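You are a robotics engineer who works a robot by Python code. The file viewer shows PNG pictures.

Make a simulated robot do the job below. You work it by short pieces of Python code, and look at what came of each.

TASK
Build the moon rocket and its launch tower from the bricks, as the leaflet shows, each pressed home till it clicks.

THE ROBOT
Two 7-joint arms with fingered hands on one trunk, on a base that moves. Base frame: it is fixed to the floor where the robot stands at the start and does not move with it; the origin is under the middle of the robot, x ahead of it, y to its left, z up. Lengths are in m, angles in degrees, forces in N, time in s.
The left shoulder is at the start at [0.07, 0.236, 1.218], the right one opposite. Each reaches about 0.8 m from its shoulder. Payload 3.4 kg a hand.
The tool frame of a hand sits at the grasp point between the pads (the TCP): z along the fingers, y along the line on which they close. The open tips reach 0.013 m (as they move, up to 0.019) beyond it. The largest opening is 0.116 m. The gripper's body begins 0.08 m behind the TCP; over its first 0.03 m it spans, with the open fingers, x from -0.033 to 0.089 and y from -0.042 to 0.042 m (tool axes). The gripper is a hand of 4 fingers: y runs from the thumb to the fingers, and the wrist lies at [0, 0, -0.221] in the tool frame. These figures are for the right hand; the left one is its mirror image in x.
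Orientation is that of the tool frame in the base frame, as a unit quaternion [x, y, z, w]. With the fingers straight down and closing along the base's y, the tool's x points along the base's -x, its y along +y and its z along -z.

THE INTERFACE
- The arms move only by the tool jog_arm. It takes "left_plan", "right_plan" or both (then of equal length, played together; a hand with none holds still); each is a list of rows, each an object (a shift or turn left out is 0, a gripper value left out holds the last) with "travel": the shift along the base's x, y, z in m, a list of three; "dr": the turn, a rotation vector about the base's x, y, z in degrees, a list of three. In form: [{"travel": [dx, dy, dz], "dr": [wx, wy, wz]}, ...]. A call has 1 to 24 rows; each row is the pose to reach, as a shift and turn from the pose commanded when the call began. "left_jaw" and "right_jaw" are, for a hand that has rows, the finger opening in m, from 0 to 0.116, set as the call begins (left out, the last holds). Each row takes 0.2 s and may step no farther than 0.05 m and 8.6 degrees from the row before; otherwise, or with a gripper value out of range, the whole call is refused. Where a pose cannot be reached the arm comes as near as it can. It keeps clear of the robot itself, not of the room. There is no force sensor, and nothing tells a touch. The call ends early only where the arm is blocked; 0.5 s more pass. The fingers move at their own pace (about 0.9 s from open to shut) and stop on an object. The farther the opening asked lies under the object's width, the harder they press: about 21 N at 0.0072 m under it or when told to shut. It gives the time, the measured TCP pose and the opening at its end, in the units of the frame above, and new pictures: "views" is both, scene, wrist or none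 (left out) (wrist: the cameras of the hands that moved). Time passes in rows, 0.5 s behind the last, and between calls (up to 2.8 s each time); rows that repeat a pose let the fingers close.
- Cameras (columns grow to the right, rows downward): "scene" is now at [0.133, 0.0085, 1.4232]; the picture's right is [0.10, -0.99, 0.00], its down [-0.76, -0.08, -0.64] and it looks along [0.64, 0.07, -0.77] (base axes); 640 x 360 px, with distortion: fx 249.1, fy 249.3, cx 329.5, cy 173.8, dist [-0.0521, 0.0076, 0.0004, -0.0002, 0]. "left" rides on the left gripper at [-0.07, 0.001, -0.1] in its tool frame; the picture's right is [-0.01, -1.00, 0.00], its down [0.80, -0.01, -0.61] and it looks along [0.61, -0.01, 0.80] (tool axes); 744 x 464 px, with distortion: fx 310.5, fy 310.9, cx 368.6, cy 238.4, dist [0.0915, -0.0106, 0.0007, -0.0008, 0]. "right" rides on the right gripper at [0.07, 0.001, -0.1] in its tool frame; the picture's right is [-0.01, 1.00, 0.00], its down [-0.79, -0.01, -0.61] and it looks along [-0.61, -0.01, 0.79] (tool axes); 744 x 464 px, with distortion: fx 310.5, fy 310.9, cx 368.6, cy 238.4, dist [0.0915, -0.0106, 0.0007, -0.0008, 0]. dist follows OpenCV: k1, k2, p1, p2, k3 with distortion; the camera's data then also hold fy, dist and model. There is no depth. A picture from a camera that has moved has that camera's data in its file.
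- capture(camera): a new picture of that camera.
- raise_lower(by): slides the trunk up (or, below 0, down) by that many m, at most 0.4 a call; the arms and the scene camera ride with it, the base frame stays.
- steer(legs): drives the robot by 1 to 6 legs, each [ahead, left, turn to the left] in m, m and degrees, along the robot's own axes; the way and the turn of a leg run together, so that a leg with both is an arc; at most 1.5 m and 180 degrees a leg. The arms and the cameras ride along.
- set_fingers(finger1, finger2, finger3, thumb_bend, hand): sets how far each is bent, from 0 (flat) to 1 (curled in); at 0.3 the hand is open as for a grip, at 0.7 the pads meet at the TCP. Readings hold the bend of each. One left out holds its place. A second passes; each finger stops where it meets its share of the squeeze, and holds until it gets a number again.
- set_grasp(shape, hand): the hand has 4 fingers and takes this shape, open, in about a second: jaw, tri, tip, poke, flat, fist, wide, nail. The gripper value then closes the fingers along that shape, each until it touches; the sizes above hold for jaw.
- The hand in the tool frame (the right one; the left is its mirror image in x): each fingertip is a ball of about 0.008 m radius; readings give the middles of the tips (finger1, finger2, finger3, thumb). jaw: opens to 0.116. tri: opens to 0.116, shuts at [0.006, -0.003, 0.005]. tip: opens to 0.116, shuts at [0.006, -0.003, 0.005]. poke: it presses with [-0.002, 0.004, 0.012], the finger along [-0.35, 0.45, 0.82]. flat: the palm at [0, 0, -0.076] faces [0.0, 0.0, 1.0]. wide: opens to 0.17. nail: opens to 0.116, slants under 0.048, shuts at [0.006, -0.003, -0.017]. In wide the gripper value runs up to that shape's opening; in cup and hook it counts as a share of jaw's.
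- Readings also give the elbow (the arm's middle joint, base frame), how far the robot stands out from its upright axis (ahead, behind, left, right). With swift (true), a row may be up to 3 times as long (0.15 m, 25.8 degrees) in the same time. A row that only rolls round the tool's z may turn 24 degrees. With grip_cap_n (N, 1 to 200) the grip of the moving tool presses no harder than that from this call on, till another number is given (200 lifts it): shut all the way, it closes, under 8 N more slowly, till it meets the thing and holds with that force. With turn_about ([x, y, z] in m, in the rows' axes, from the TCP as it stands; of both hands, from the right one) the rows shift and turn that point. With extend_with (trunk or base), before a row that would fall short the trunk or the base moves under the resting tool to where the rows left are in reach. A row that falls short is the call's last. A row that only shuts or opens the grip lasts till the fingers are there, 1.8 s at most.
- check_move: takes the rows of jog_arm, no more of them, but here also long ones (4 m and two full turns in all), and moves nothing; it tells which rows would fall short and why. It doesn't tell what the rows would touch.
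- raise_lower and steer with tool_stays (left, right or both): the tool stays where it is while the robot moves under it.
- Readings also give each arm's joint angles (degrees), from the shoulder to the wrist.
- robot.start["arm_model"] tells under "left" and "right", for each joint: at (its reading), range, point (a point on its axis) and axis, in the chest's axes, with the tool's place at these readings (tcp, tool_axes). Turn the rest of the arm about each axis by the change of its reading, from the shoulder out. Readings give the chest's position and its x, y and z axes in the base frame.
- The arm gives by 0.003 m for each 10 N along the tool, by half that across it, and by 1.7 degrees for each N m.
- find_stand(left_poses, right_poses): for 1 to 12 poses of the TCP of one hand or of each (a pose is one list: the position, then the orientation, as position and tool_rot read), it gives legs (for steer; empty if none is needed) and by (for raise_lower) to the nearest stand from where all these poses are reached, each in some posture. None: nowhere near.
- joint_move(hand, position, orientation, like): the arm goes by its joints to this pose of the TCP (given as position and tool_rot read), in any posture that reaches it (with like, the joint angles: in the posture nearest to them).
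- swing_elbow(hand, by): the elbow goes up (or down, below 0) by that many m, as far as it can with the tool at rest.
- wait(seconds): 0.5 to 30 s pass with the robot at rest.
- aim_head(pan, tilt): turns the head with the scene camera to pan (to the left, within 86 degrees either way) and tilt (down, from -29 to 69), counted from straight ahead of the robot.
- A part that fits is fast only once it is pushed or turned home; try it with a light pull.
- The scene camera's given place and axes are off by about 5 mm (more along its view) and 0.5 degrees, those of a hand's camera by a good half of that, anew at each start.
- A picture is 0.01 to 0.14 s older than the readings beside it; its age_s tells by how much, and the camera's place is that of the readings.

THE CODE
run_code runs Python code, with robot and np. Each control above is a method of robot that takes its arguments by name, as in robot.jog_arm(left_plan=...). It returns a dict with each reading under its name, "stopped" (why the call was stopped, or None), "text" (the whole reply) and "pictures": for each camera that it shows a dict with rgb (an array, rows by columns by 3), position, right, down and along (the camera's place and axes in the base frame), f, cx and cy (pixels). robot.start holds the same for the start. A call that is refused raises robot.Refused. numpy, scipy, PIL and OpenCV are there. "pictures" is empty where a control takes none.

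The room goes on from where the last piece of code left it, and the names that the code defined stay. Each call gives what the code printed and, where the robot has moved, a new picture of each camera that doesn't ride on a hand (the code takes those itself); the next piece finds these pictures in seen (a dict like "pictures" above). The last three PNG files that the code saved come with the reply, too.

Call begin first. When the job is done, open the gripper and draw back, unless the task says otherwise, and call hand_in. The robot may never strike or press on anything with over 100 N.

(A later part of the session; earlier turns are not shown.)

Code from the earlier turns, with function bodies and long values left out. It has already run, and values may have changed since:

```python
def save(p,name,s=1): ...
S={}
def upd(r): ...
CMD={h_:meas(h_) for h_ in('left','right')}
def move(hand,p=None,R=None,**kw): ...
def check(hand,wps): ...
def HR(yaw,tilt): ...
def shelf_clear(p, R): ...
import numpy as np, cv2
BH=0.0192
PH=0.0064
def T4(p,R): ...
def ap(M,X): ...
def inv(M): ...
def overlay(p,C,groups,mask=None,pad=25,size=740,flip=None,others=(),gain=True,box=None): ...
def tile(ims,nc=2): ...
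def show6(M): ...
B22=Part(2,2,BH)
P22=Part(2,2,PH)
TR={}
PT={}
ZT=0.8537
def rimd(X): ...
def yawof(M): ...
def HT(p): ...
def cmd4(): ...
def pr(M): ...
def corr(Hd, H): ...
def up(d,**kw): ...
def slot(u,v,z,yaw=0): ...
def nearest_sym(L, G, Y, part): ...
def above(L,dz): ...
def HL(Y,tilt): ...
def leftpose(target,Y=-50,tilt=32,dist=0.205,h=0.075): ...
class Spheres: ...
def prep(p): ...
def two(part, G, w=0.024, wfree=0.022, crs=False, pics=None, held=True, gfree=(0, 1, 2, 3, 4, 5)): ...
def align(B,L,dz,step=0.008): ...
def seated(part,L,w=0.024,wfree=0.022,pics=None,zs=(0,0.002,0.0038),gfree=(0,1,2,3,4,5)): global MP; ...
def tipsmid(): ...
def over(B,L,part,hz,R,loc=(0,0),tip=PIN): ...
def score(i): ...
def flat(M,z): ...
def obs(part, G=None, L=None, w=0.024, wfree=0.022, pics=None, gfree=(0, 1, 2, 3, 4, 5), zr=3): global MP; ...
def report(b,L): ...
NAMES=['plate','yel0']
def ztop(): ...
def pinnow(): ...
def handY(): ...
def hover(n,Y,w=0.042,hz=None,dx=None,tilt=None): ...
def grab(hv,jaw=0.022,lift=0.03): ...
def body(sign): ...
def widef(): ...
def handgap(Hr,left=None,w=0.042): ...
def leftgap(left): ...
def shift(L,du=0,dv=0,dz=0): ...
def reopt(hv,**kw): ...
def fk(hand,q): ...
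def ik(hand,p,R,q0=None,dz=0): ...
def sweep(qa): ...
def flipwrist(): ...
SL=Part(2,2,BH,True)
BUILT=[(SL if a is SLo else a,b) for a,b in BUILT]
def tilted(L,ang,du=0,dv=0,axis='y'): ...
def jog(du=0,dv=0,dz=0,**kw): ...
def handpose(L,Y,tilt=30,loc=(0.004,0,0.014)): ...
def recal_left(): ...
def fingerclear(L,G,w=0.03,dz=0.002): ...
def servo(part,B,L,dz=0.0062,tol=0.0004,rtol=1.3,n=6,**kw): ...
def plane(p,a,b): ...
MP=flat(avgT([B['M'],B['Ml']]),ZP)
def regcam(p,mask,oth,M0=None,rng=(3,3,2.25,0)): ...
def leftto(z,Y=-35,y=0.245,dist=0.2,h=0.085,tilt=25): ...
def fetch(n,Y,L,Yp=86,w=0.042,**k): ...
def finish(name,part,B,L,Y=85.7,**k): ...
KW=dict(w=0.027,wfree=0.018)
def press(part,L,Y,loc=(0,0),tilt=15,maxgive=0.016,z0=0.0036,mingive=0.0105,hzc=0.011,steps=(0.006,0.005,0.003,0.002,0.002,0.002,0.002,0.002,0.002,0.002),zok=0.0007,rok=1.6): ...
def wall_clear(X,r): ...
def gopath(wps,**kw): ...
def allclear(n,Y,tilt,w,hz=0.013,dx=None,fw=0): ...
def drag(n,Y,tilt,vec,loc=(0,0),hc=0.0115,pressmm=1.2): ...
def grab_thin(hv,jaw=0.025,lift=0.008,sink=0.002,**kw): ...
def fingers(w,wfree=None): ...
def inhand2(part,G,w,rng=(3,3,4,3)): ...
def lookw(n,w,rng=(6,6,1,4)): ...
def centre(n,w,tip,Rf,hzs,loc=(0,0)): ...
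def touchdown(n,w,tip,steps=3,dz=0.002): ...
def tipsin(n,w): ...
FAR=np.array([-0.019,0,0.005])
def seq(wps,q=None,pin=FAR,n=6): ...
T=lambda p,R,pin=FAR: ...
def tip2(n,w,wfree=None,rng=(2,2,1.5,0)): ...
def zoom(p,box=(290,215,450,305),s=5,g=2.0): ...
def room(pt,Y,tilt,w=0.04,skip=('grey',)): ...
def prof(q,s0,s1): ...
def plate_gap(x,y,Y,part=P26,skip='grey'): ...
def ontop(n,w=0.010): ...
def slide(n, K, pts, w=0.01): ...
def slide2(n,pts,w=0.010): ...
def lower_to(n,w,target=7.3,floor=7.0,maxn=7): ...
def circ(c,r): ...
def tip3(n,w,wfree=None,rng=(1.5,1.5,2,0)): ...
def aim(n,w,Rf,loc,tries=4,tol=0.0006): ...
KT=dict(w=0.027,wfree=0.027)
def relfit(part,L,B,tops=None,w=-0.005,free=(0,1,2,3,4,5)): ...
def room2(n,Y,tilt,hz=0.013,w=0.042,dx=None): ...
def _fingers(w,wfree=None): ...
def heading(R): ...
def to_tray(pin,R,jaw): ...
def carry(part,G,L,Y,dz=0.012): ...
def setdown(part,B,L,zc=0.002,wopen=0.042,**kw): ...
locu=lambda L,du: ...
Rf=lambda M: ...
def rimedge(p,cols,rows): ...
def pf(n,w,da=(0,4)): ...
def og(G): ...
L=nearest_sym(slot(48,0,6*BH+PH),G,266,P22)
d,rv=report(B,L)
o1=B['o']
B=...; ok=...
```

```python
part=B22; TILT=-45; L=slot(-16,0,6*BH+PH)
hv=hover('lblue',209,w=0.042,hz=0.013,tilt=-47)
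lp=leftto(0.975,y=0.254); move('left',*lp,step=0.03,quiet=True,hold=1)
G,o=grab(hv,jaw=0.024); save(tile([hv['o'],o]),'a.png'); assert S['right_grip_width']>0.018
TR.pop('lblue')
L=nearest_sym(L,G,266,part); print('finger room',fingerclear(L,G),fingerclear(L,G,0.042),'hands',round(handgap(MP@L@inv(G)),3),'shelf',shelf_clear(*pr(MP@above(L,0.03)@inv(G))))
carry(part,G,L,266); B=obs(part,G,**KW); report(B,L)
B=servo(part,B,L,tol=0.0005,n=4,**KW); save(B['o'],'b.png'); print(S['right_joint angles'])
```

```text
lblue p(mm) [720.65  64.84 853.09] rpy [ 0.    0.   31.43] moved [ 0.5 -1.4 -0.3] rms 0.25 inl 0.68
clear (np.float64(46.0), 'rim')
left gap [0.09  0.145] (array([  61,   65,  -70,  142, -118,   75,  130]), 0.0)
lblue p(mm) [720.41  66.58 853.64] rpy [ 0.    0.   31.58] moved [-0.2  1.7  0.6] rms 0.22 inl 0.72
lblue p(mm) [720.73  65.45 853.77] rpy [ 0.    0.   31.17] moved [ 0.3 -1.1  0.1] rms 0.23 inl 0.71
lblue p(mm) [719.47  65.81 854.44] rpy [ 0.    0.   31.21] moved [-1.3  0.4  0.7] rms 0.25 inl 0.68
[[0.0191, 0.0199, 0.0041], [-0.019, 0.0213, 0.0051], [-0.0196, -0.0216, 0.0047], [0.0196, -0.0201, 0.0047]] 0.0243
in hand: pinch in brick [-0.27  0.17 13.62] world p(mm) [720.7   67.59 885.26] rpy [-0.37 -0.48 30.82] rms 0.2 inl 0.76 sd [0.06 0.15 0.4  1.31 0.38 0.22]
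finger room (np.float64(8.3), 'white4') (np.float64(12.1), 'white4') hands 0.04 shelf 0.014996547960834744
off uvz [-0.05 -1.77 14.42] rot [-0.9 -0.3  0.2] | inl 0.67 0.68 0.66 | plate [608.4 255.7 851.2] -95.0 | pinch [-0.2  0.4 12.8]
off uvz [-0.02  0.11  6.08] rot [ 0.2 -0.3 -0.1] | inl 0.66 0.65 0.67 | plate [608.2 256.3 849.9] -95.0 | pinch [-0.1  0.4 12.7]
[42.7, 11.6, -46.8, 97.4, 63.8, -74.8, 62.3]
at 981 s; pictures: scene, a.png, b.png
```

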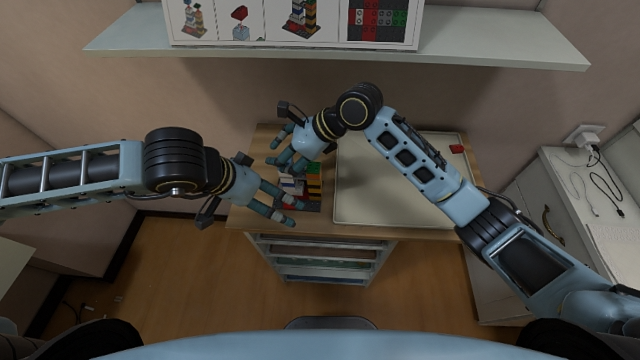

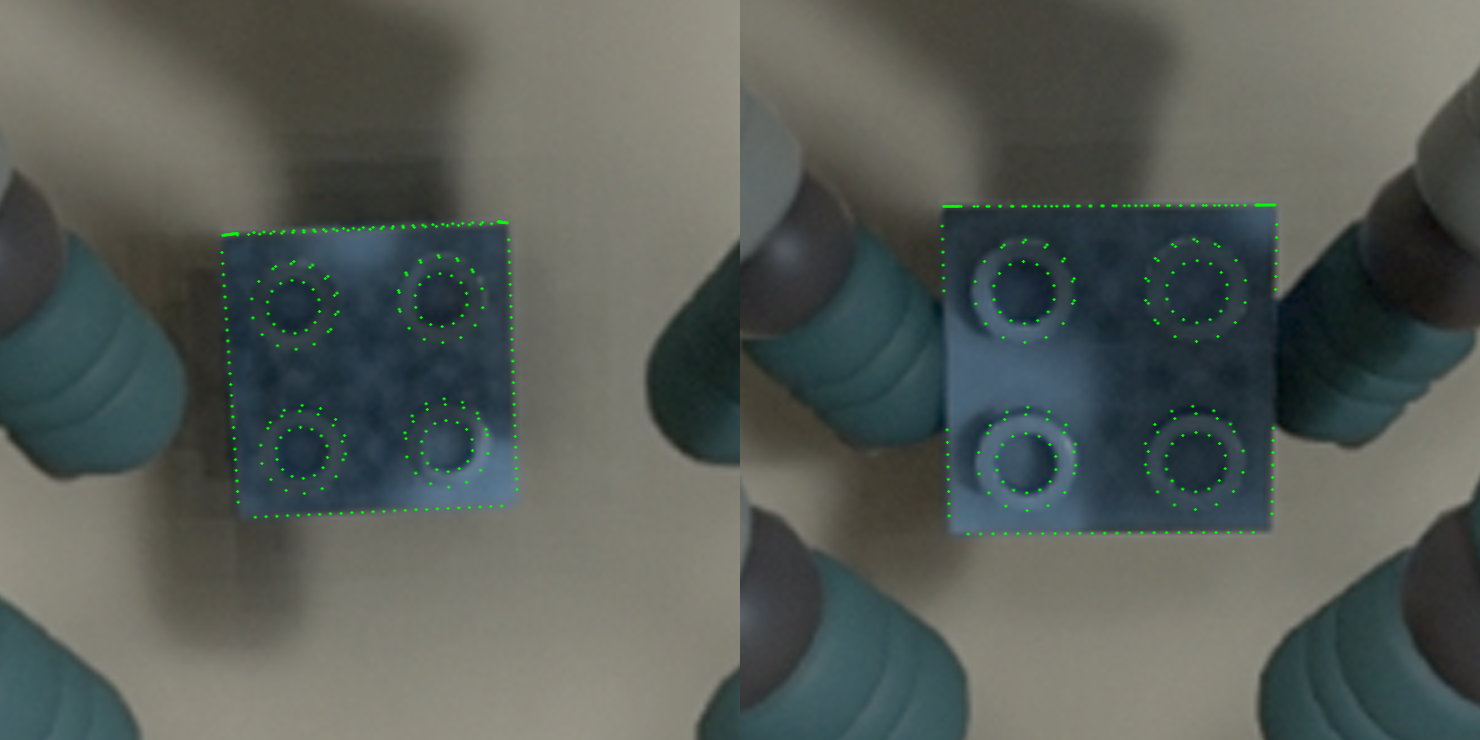

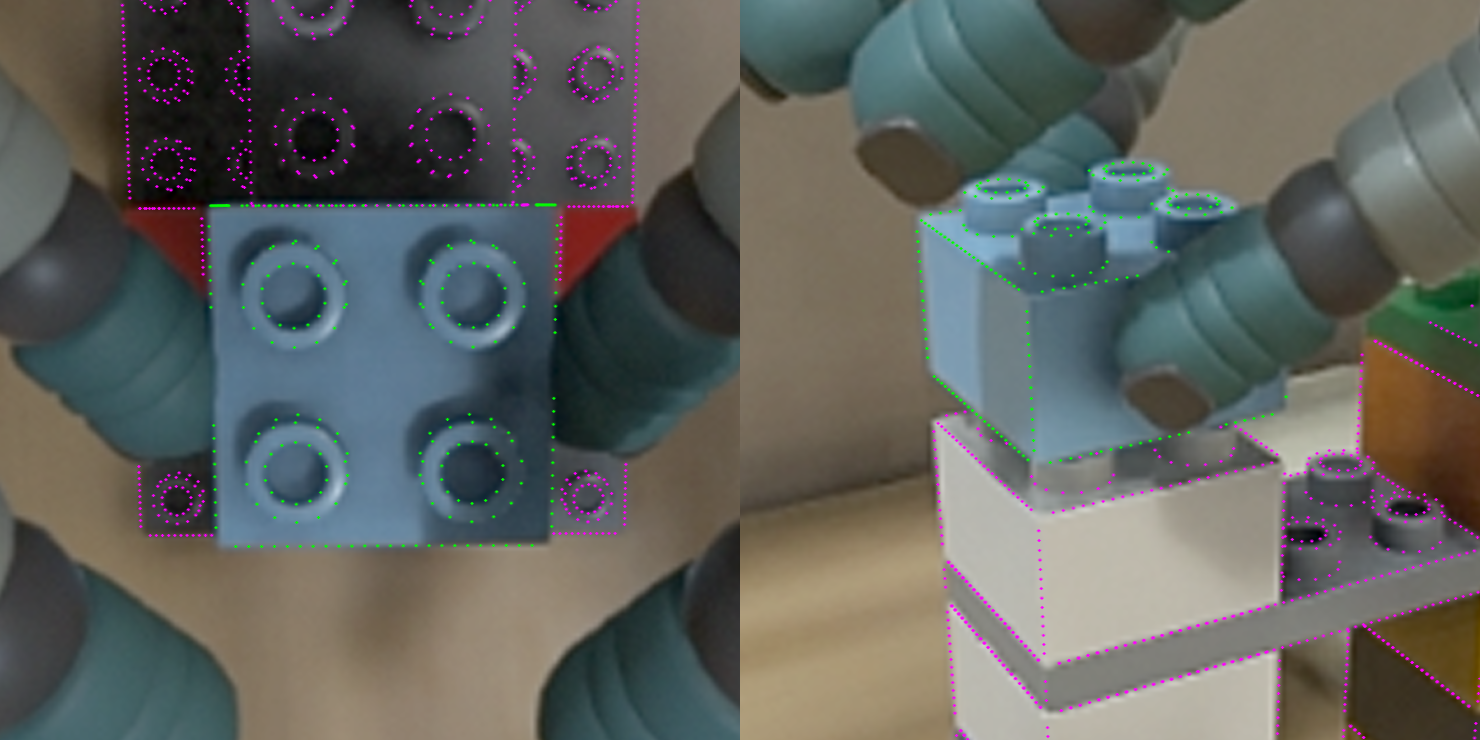

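```python
B,ok=finish('lblue',part,B,L,Y=256,tilt=-20,mingive=0.0095,maxgive=0.015,loc=locu(L,0.0012)); print(S['right_joint angles'],shelf_clear(*CMD['right']))
for t in(40,50):
    for hz,w in((0.016,0.036),(0.0145,0.036)): room2('slD',5,t,hz=hz,w=w,dx=0.005)
print(SL.__dict__.keys())
```

```text
off uvz [-0.02  0.11  6.08] rot [ 0.2 -0.3 -0.1] | inl 0.66 0.65 0.67 | plate [608.2 256.3 849.9] -95.0 | pinch [-0.1  0.4 12.7]
off uvz [-0.17 -0.12  3.48] rot [ 0.5 -0.2 -0. ] | inl 0.65 0.65 0.67 | plate [609.3 256.6 850. ] -95.2 | pinch [-0.1  0.4 12.4]
off uvz [-0.06 -0.18  3.44] rot [ 0.2 -0.5 -0. ] | inl 0.65 0.72 0.67 | plate [609.1 254.9 850.1] -94.9 | pinch [ 2.1 -0.9 41.5]
off uvz [-0.16 -0.32  3.42] rot [-0.3  0.1 -0.6] | inl 0.61 0.75 0.67 | plate [608.5 255.4 849.5] -94.9 | pinch [ 1.8  1.2 39.7]
off uvz [ 0.01 -0.14  3.37] rot [ 0.1 -0.1  0.1] | inl 0.61 0.76 0.67 | plate [607.9 254.5 849.3] -94.8 | pinch [-1.6  1.6 33.3]
off uvz [-0.04 -0.13  3.4 ] rot [-0.   0.1 -0. ] | inl 0.62 0.76 0.67 | plate [609.3 254.6 850.6] -94.9 | pinch [-0.7  0.4 32.8]
 dep 9 give [ 0.9 -0.2  3.8] off uvz [-0.07 -0.    1.52] rot [-1.8  2.8  0.7] | inl 0.61 0.76 0.68 | plate [609.1 255.2 849.7] -94.8 | pinch [ 0.3  0.5 29.9]
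 dep 14 give [ 0.  -0.6  6.6] off uvz [-0.19 -0.27  0.06] rot [-0.4 -0.3 -0.4] | inl 0.59 0.74 0.67 | plate [608.6 254.  849.4] -94.9 | pinch [-0.1  0.  29.6]
 dep 17 give [-0.3 -0.8  9.4] off uvz [-0.28 -0.34  0.06] rot [-0.4 -0.2 -0.8] | inl 0.58 0.74 0.67 | plate [609.2 253.9 849.3] -94.8 | pinch [-0.   0.2 29.4]
 dep 19 give [-0.1 -0.8 11.3] off uvz [-0.23 -0.37  0.07] rot [-0.4 -0.3 -1.1] | inl 0.65 0.76 0.66 | plate [609.1 254.  849.5] -94.8 | pinch [-0.2 -0.  29.1]
off uvz [ 0.17  0.2  -0.16] rot [ 0.8 -0.6 -0.7] | inl 0.64 0.77 0.67 | plate [609.2 253.9 849.6] -95.2 | pinch [-0.7  0.5 50.5]
HOME
[61.3, -1.1, -54.8, 85.0, 56.6, -98.0, 82.6] 0.020705093500711536
slD 5 40 None None rim -2.0 wall 42 shelf 91 (array([ 21,  36,  -9,  80,  40, -58,  86]), 0.0, array([ 0.33, -0.22,  1.04]))
slD 5 40 None None rim -3.1 wall 42 shelf 93 (array([ 21,  36,  -9,  80,  39, -57,  86]), 0.0, array([ 0.33, -0.22,  1.04]))
slD 5 50 None None rim -2.0 wall 47 shelf 122 (array([ 12,  28,   2,  85,  37, -50,  78]), 0.0, array([ 0.3 , -0.19,  1.01]))
slD 5 50 None None rim -3.1 wall 47 shelf 124 (array([ 12,  28,   2,  85,  37, -49,  78]), 0.0, array([ 0.3 , -0.19,  1.01]))
dict_keys(['g', 'nx', 'ny', 'h', 'slope', 'V', 'E', 'planes', 'studs', 'P', 'T', 'L'])
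at 995 s; pictures: scene, b.png
```

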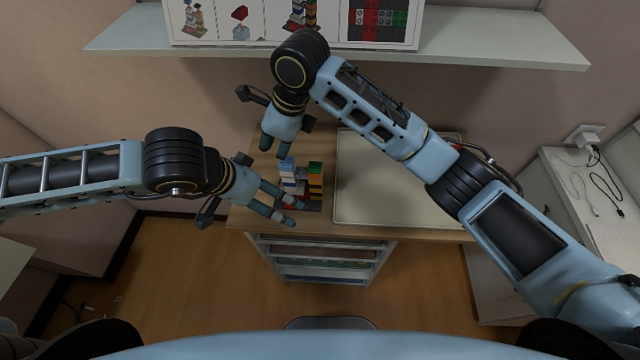

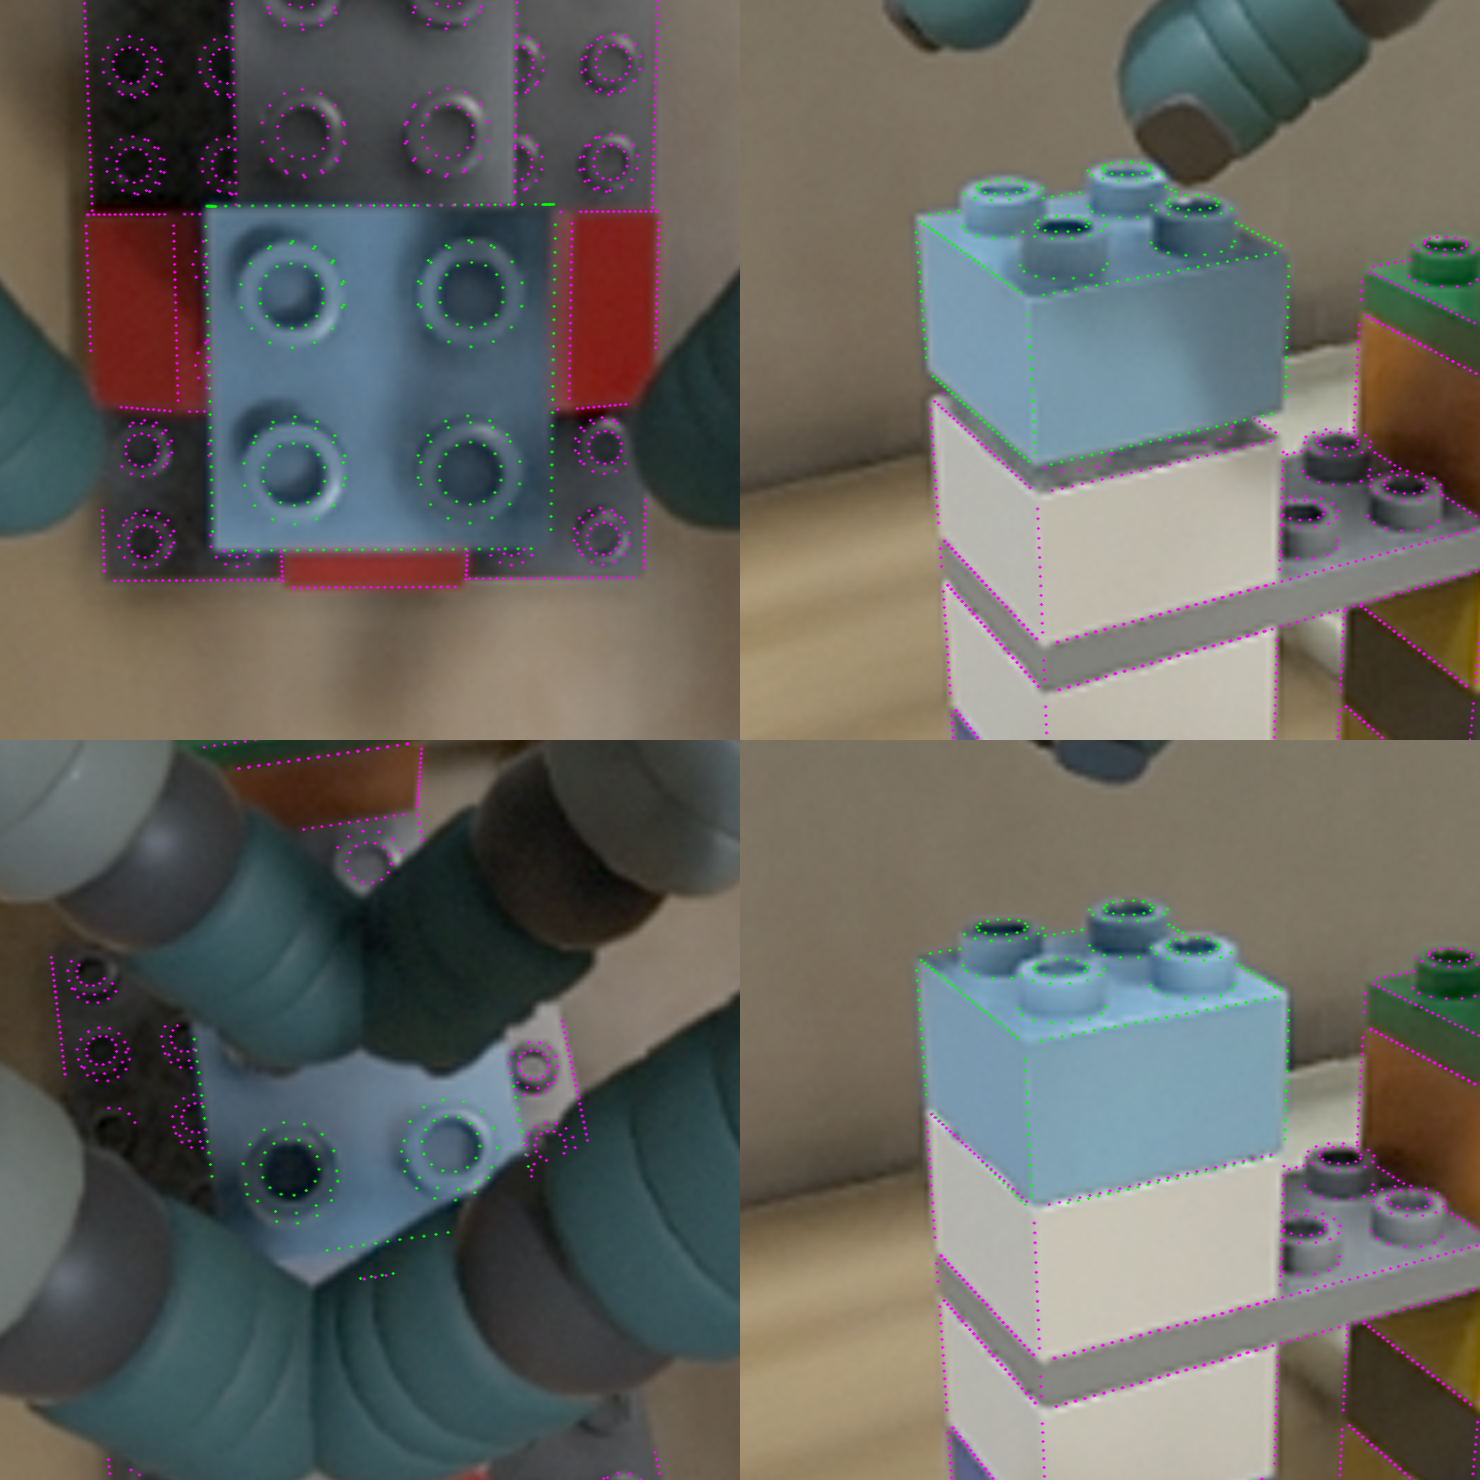

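```python
n='slD'; TF=-52; Rf=lambda M: HR(yawof(M),TF)
pg=ap(TR[n],np.array([[0.008,0,0.05]]))[0]; print(heading(Rf(TR[n])))
to_tray(pg,Rf(TR[n]),0.0); print(S['right_joint angles'])
centre(n,-0.002,FAR,Rf,[0.042,0.036,0.036,0.036],loc=(0.008,0))
print('g0',(np.array(S['right_position'])-CMD['right'][0])*1e3)
for dz in(0.003,0.002,0.0015):
    up(-dz,hold=1,quiet=True); p,C,m,M=tip2(n,-0.002)
save(overlay(p,C,[[(PT[n],M)]],m,pad=60),'a.png')
```

```text
4.830762564234647
[11.5, 46.0, -10.5, 92.6, 42.1, -43.8, 96.6]
  tip in part [ 8.2 -2.  54.3] p(mm) [ 765.41 -218.16  853.86] rpy [   0.      0.   -173.88] 0.86
  tip in part [ 8.3  0.4 42.5] p(mm) [ 764.69 -217.3   852.62] rpy [   0.      0.   -174.43] 0.9
  tip in part [ 8.1 -0.6 35.8] p(mm) [ 765.48 -218.09  851.72] rpy [   0.      0.   -174.23] 0.9
g0 [0.2919 1.1384 2.4816]
nominal [ 8.1 -0.3 32.6] tips [[9.3, 4.7, 33.7], [8.7, -4.7, 33.2]] give [-1.4  0.7  3.9] inl 0.83 z 852.9
nominal [ 8.  -0.3 32.2] tips [[9.2, 4.7, 33.3], [8.6, -4.7, 32.8]] give [-1.4  0.7  5.8] inl 0.89 z 853.5
nominal [ 8.  -0.4 32.6] tips [[9.2, 4.6, 33.7], [8.5, -4.8, 33.2]] give [-1.4  0.7  7.2] inl 0.91 z 853.0
at 1004 s; pictures: scene, a.png
```

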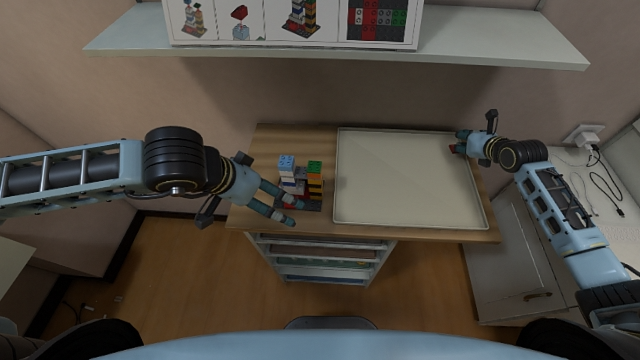

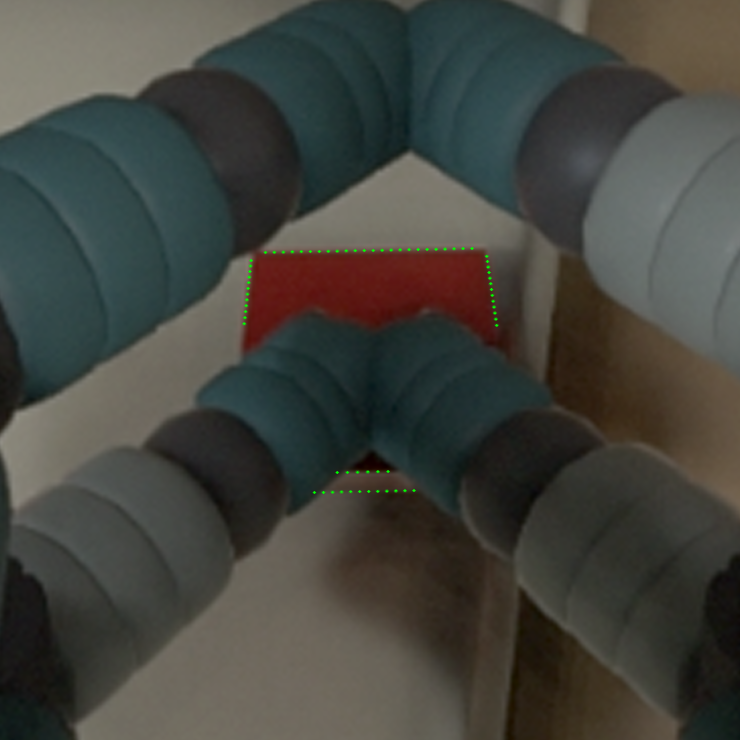

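```python
up(0.0033,hold=1,quiet=True); p,C,m,M=tip2(n,-0.002)
move('right',CMD['right'][0]+[0,0.008,0],step=0.003,hold=1,quiet=True); TR[n][1,3]+=0.007; p,C,m,M=tip2(n,-0.002,rng=(3,7,1.5,0)); print(show6(M))
o1=overlay(p,C,[[(PT[n],M)]],m,pad=60)
if M[1,3]>-0.2135:
    move('right',CMD['right'][0]+[-0.002,0.018,0],step=0.004,hold=1,quiet=True); TR[n][:2,3]+=[-0.002,0.018]
up(0.02,step=0.006,jaw=0.042,hold=3,quiet=True)
p,C,m,M,inf=lookw(n,0.042,(8,8,2,12)); print(show6(M),inf['inl'])
save(tile([o1,overlay(p,C,[[(PT[n],M)]],m,pad=60)]),'a.png')
```

```text
nominal [ 7.9 -0.3 32.8] tips [[9.1, 4.6, 33.8], [8.8, -5.2, 34.0]] give [-1.2  0.7  3.9] inl 0.89 z 852.8
nominal [ 5.4 -4.7 30.8] tips [[6.7, 0.2, 31.9], [6.4, -8.6, 31.2]] give [-0.1  1.6  1.8] inl 0.86 z 853.0
p(mm) [ 762.91 -213.74  853.03] rpy [   0.      0.   -173.49]
p(mm) [ 761.87 -214.62  853.13] rpy [   0.      0.   -174.08] 0.7960339727443526
at 1007 s; pictures: scene, a.png
```

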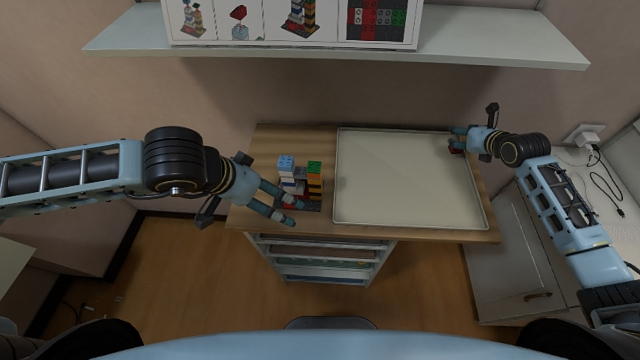

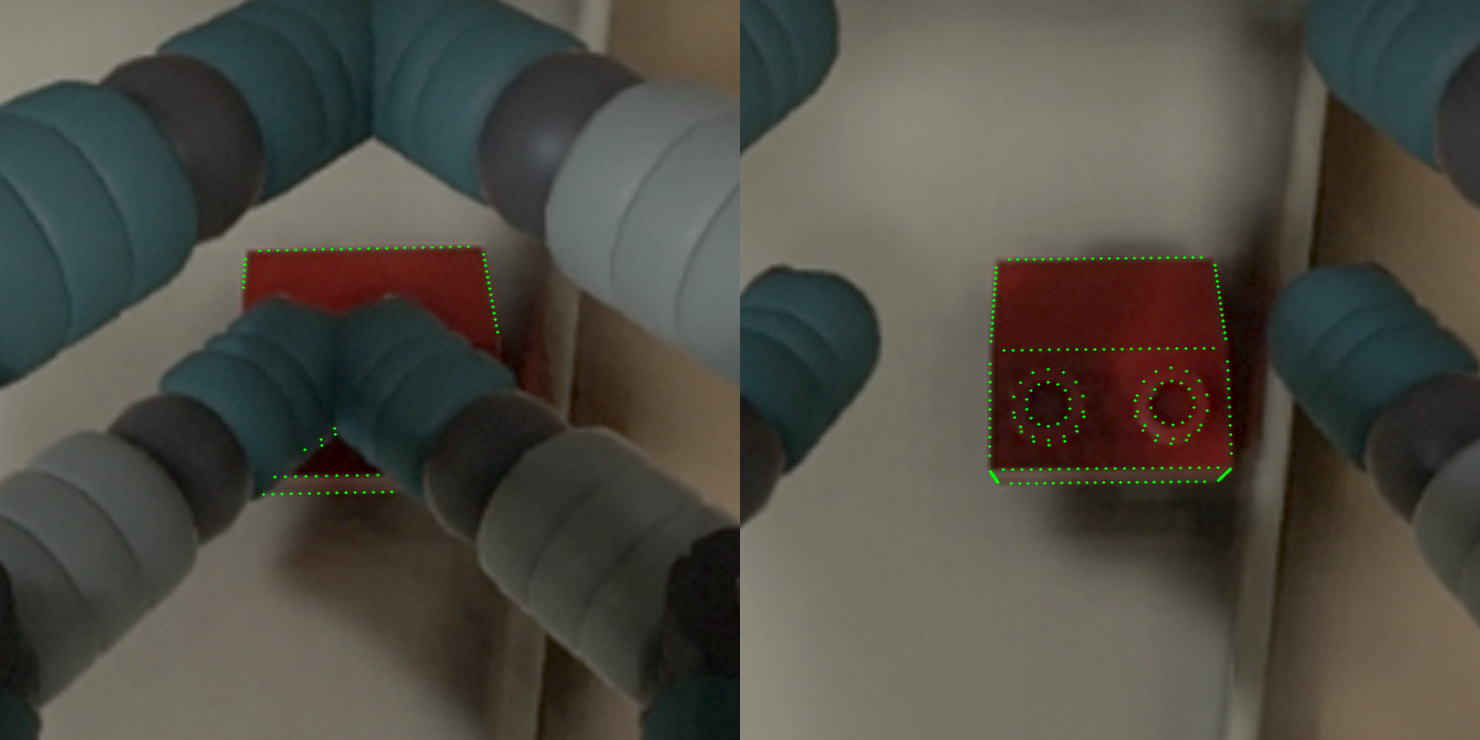

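```python
TF=-56
move('right',jaw=0.025,hold=3,quiet=True)
centre(n,0.025,FAR,Rf,[0.036,0.030,0.030,0.030],loc=(0.008,0))
print('g0',(np.array(S['right_position'])-CMD['right'][0])*1e3)
up(-0.003,hold=1,quiet=True); p,C,m,M=tip2(n,0.025)
h=ap(inv(M)@HT(p),FAR[None])[0][2]; up(-(h-0.0248),hold=1,quiet=True); p,C,m,M=tip2(n,0.025)
y0=M[1,3]
move('right',CMD['right'][0]+[0,0.008,0],step=0.003,hold=1,quiet=True); TR[n][1,3]+=0.005; p,C,m,M=tip2(n,0.025,rng=(3,6,1.5,0)); print(show6(M))
o1=overlay(p,C,[[(PT[n],M)]],m,pad=60)
if M[1,3]>y0+0.003:
    move('right',CMD['right'][0]+[-0.002,0.018,0],step=0.004,hold=1,quiet=True); TR[n][:2,3]+=[-0.002,0.018]
up(0.02,step=0.006,jaw=0.042,hold=3,quiet=True)
p,C,m,M,inf=lookw(n,0.042,(8,8,2,16)); print(show6(M),inf['inl'])
save(tile([o1,overlay(p,C,[[(PT[n],M)]],m,pad=60)]),'a.png')
```

```text
tip in part [ 5.5 -4.7 51.2] p(mm) [ 761.9  -214.59  852.93] rpy [   0.      0.   -174.05] 0.8
  tip in part [ 7.7 -0.5 35.8] p(mm) [ 762.61 -214.15  852.62] rpy [   0.      0.   -174.22] 0.73
  tip in part [ 8.2  1.5 30.6] p(mm) [ 762.13 -214.08  852.86] rpy [   0.     0.  -174.2] 0.8
  tip in part [ 8.3 -0.2 29.9] p(mm) [ 762.33 -213.63  852.85] rpy [   0.      0.   -174.29] 0.79
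g0 [-2.2146  1.1556  2.9607]
nominal [ 8.6 -0.1 27.5] tips [[9.0, 19.8, 27.6], [9.5, -20.9, 28.4]] give [-1.7  0.7  3.1] inl 0.76 z 852.8
nominal [ 8.7 -0.1 24.5] tips [[9.2, 20.6, 24.8], [10.2, -21.1, 26.1]] give [-2.3  1.8  2.6] inl 0.72 z 852.9
nominal [ 9.  -0.9 23.8] tips [[8.4, 21.3, 24.0], [9.1, -22.3, 24.6]] give [-2.5  1.3  1.5] inl 0.65 z 852.5
p(mm) [ 762.03 -206.53  852.5 ] rpy [   0.      0.   -175.64]
p(mm) [ 759.69 -187.58  851.69] rpy [   0.      0.   -175.19] 0.8170875735074579
at 1017 s; pictures: scene, a.png
```

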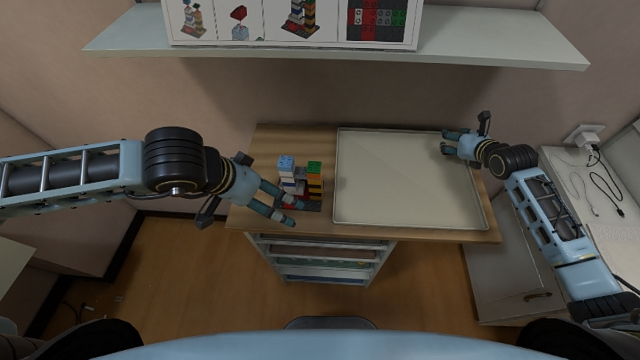

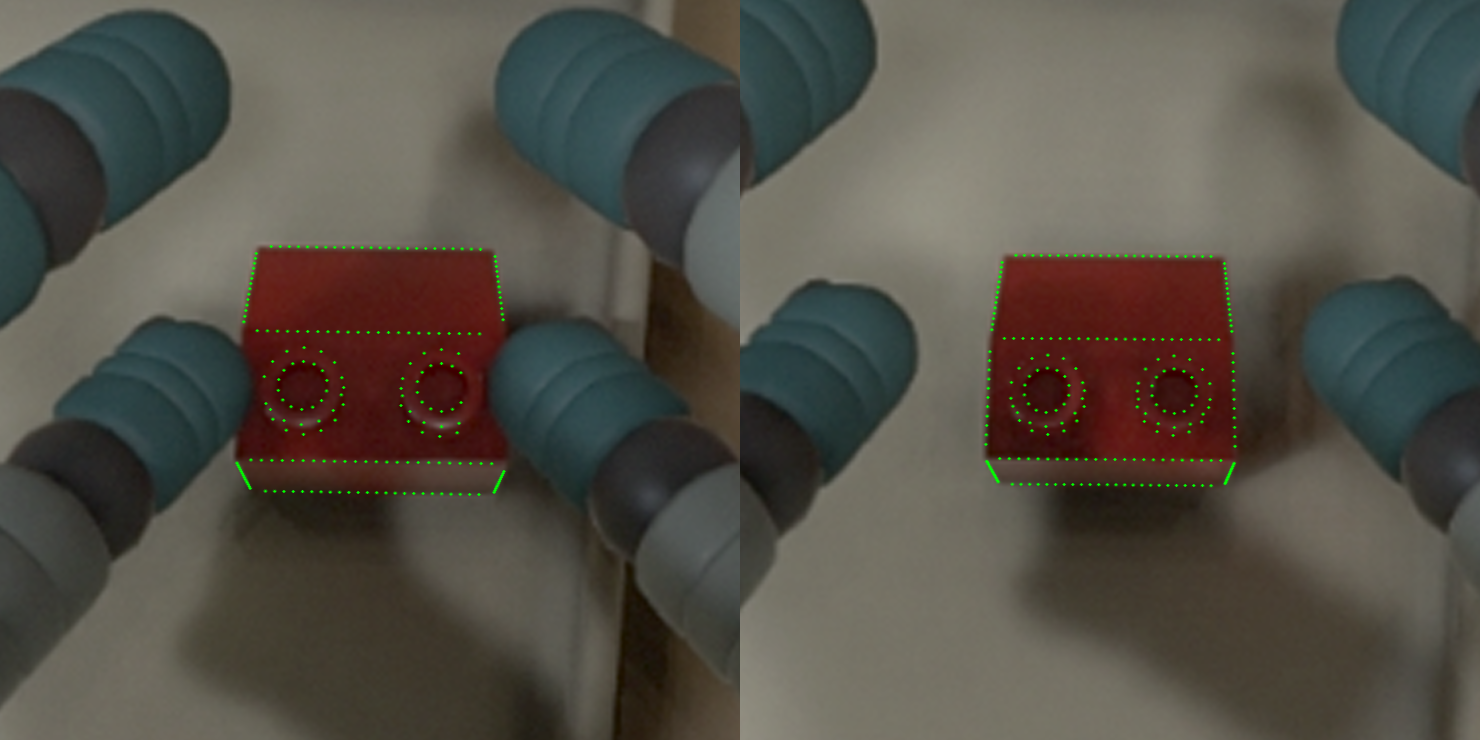

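```python
part=SL; TILT=-50; L=slot(-16,0,7*BH+PH,0); TR[n][2,3]=ZT
hv=hover('slD',185,w=0.042,hz=0.012,dx=0.004,tilt=-50)
lp=leftto(0.990,y=0.252); print(lp[0]); r=check('left',[lp])
if 'every row' in r['text']: move('left',*lp,step=0.03,quiet=True,hold=1)
G,o=grab(hv,jaw=0.024); save(tile([hv['o'],o]),'a.png'); assert S['right_grip_width']>0.018
TR.pop('slD')
L=nearest_sym(L,G,266,part); print('finger room',fingerclear(L,G),fingerclear(L,G,0.042),'hands',round(handgap(MP@L@inv(G)),3),'shelf',shelf_clear(*pr(MP@above(L,0.03)@inv(G))))
carry(part,G,L,266); B=obs(part,G,**KW); report(B,L)
B=servo(part,B,L,tol=0.0005,n=4,**KW); save(B['o'],'b.png'); print(S['right_joint angles'])
```

```text
slD p(mm) [ 759.44 -187.77  852.62] rpy [   0.      0.   -175.43] moved [-0.3 -0.2 -1.1] rms 0.2 inl 0.76
clear (np.float64(4.1), 'rim')
left gap [0.089 0.16 ] (array([  67,   66,  -72,  142, -114,   76,  130]), 0.0)
[0.5315 0.3061 1.014 ]
every row is in reach
left fingertips at the last pose, as now bent (base frame): [[0.459, 0.243, 1.018], [0.488, 0.223, 1.034], [0.596, 0.377, 1.034], [0.567, 0.397, 1.018]]
slD p(mm) [ 760.14 -187.18  852.43] rpy [   0.      0.   -175.28] moved [ 0.7  0.6 -0.2] rms 0.25 inl 0.68
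slD p(mm) [ 758.66 -187.65  853.91] rpy [   0.      0.   -175.36] moved [-1.5 -0.5  1.5] rms 0.24 inl 0.69
[[0.0186, 0.0201, 0.005], [-0.0187, 0.0219, 0.0052], [-0.0189, -0.021, 0.0049], [0.0196, -0.0199, 0.0043]] 0.0259
in hand: pinch in brick [ 3.05 -0.31 11.69] world p(mm) [ 759.52 -187.01  884.38] rpy [  -0.01    0.02 -175.31] rms 0.19 inl 0.79 sd [0.08 0.08 0.44 0.84 0.35 0.34]
finger room (np.float64(6.2), 'lblue') (np.float64(10.7), 'lblue') hands 0.039 shelf 0.016180098494388534
off uvz [-0.21 -2.81 14.19] rot [-0.1 -0.3  0.2] | inl 0.58 0.59 0.67 | plate [610.2 254.5 851.1] -95.3 | pinch [ 3.  -0.6 10.5]
off uvz [-0.65  0.13  6.78] rot [-0.6  0.2  0.2] | inl 0.63 0.60 0.67 | plate [610.2 253.1 851.4] -95.2 | pinch [ 3.  -0.4 10.5]
off uvz [-0.44  0.41  5.73] rot [-0.6  0.   0.4] | inl 0.61 0.59 0.67 | plate [609.  254.3 850.6] -95.1 | pinch [ 2.9 -0.4 10.7]
[44.7, 15.8, -48.1, 99.7, 69.2, -70.5, 63.2]
at 1031 s; pictures: scene, a.png, b.png
```

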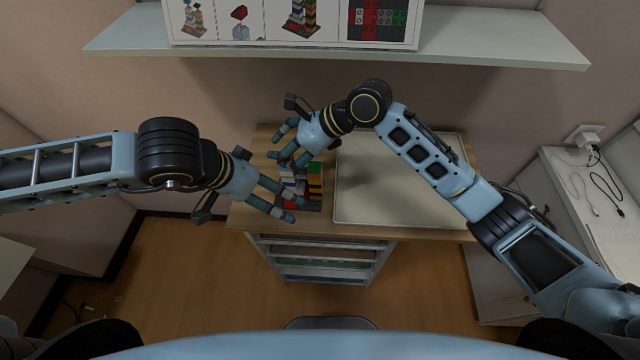

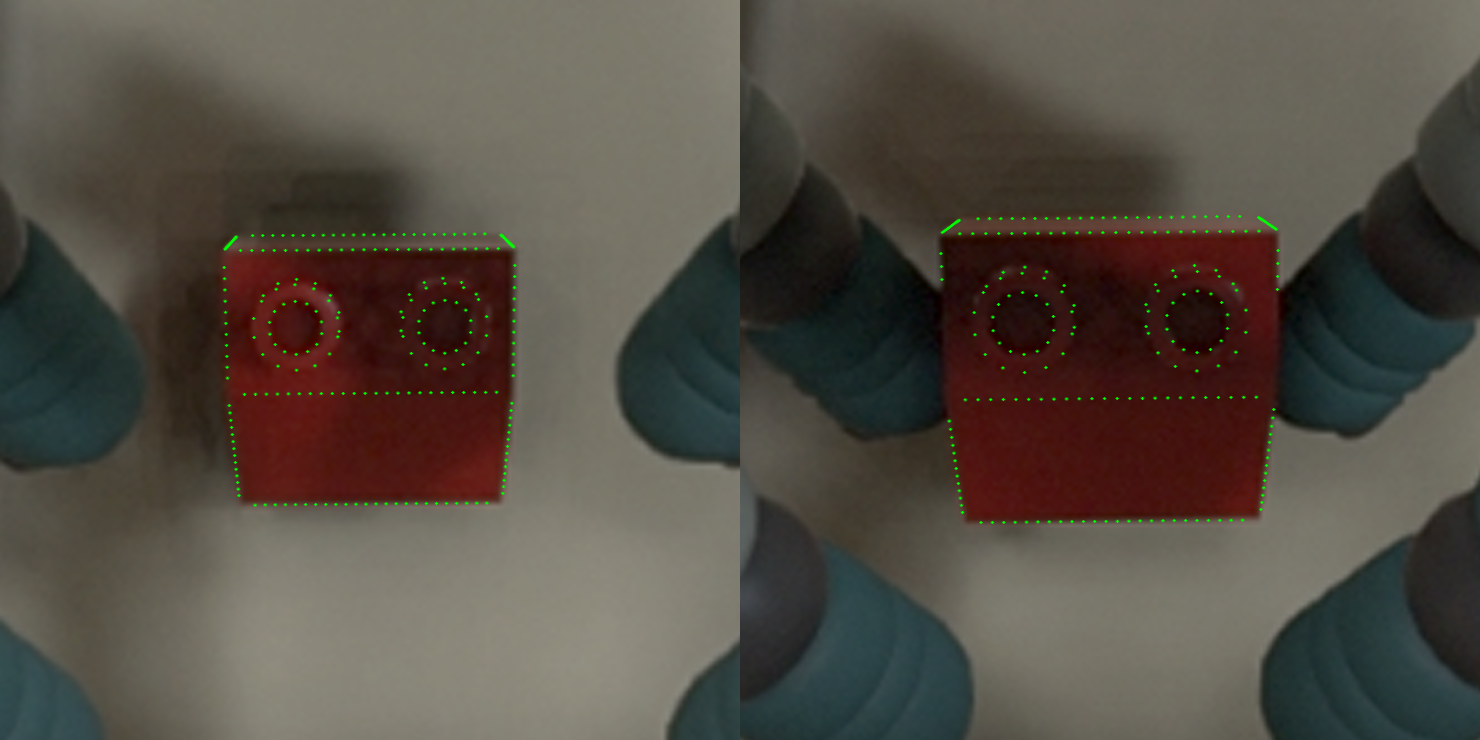

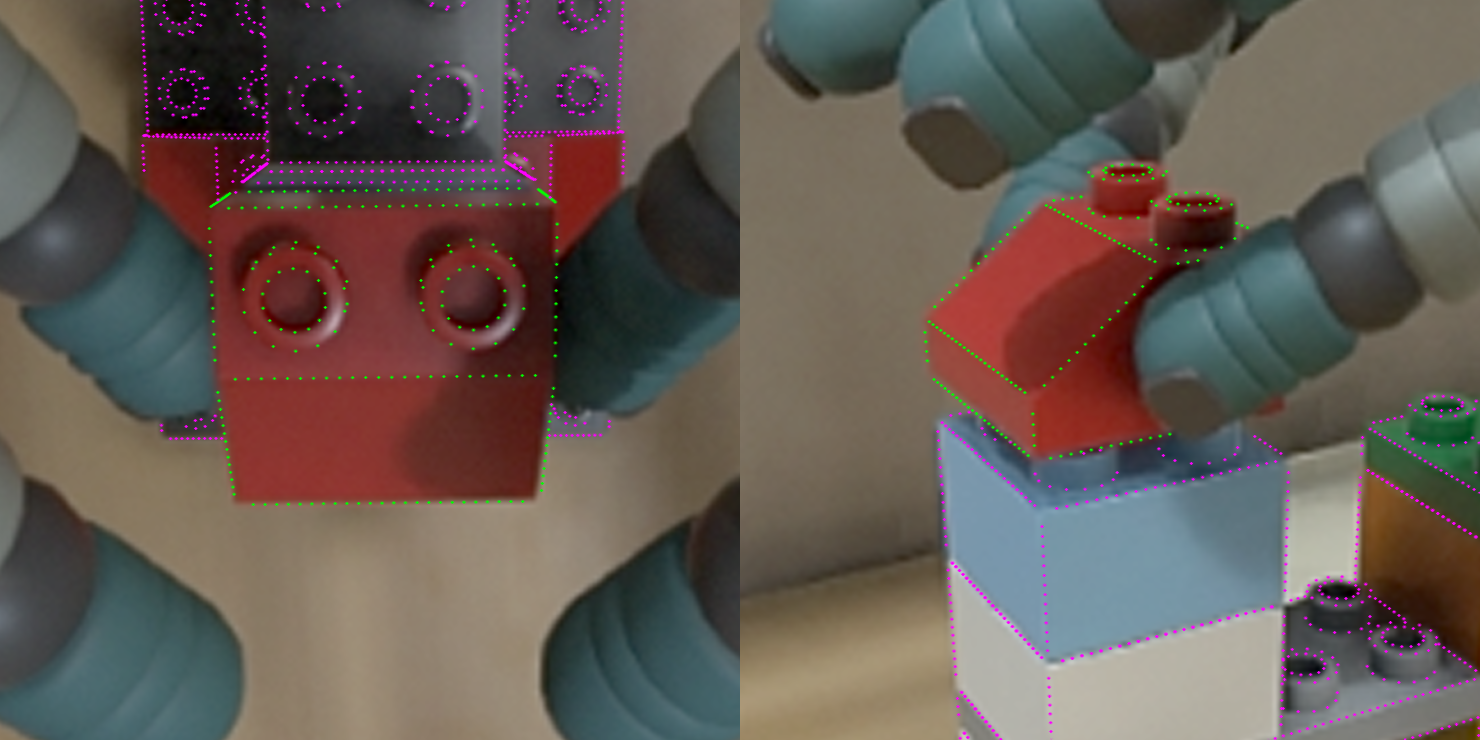

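```python
r=robot.aim_head(pan=0,tilt=10); upd(r); ps=r['pictures']['scene']
save(ps,'a.png',2)
im=ps['rgb']; save(im[40:260,200:450],'b.png',5)
```

```text
at 1033 s; pictures: scene, a.png, b.png
```

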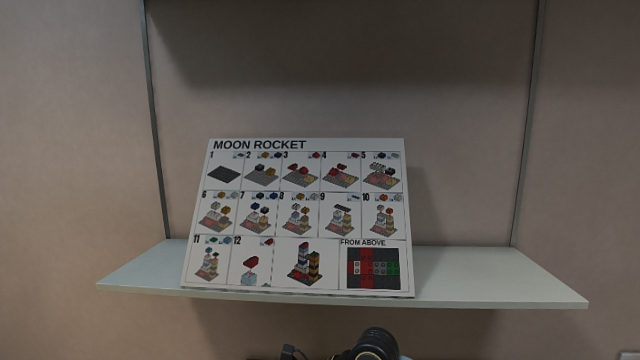

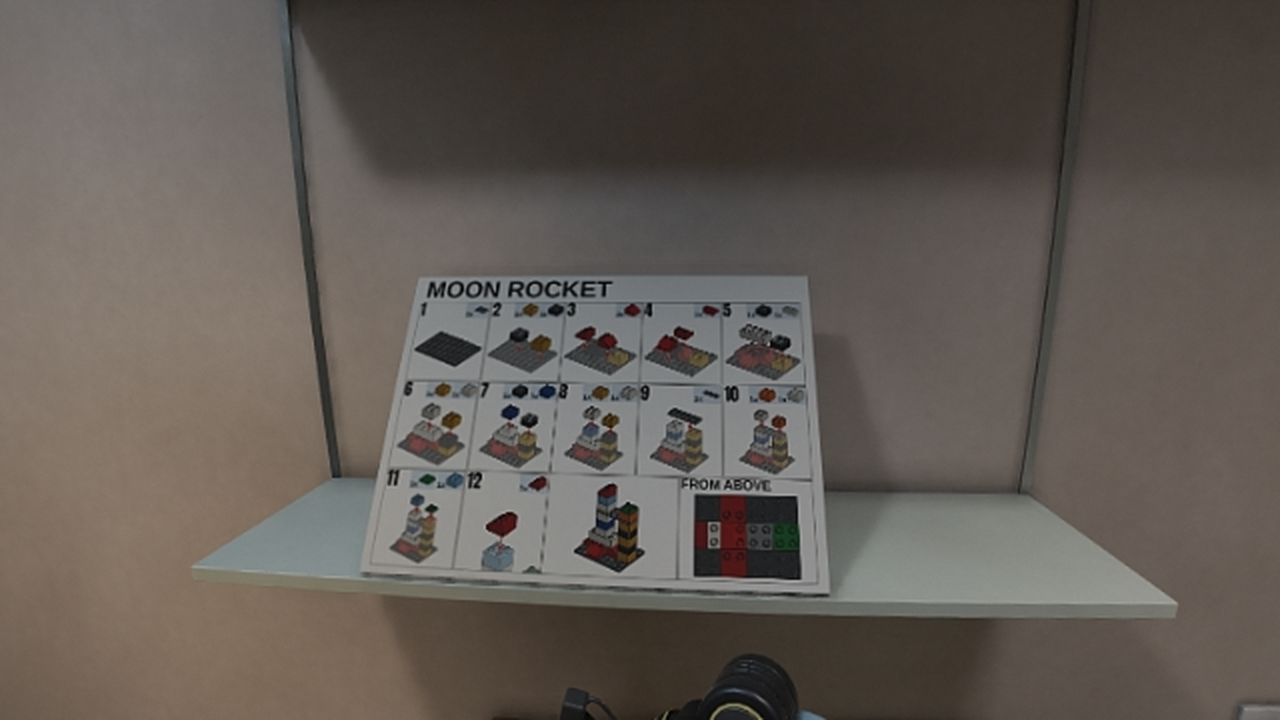

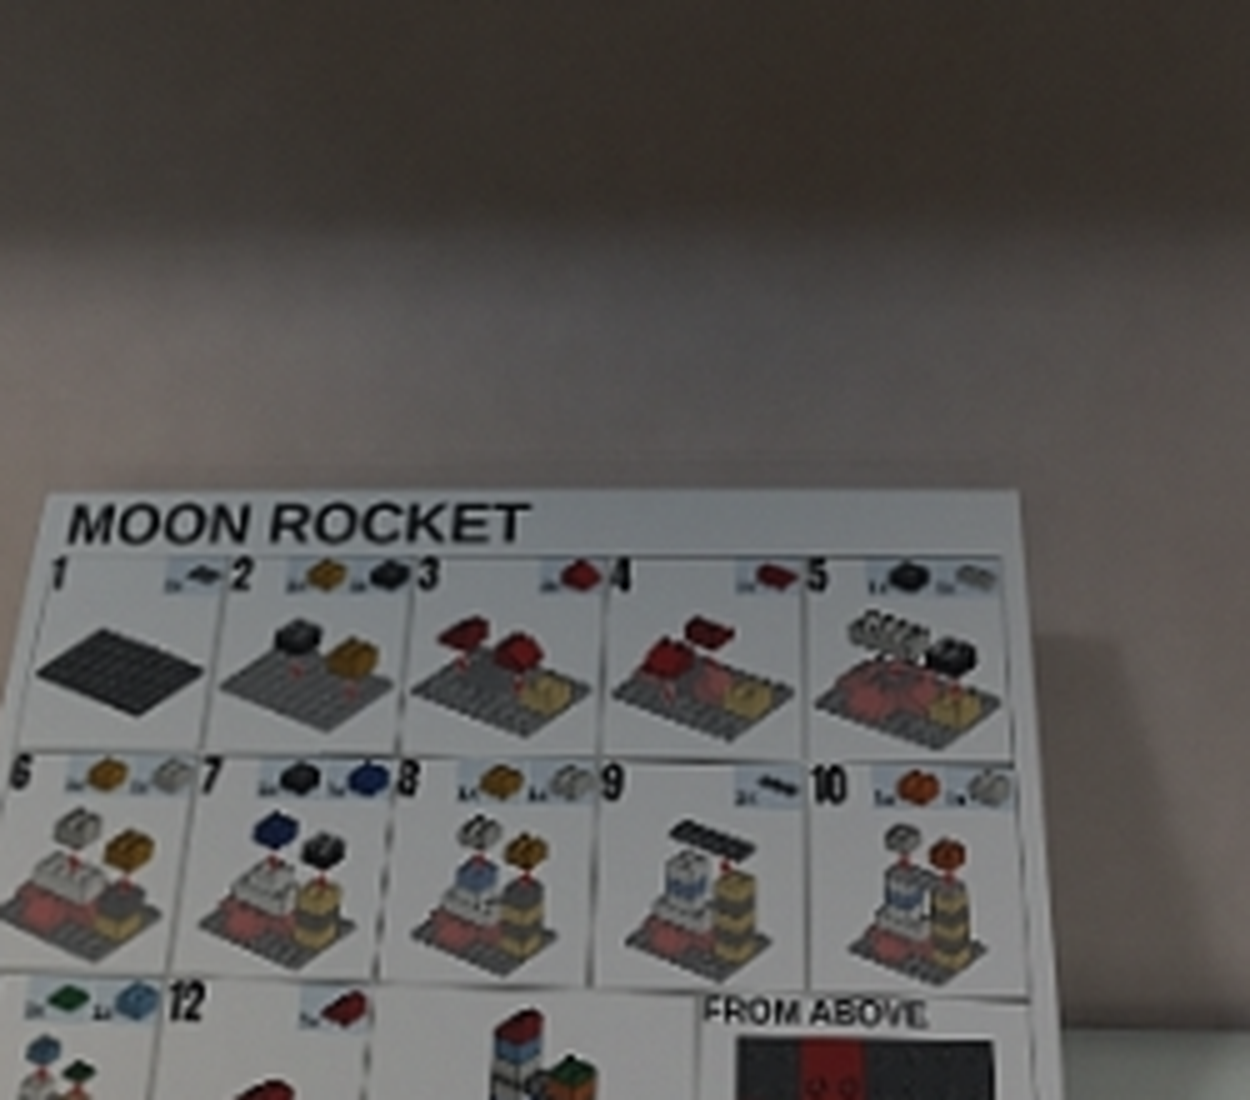

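```python
save(np.clip(im[232:300,222:412].astype(float)*1.7,0,255),'a.png',8)
```

```text
at 1033 s; pictures: a.png
```

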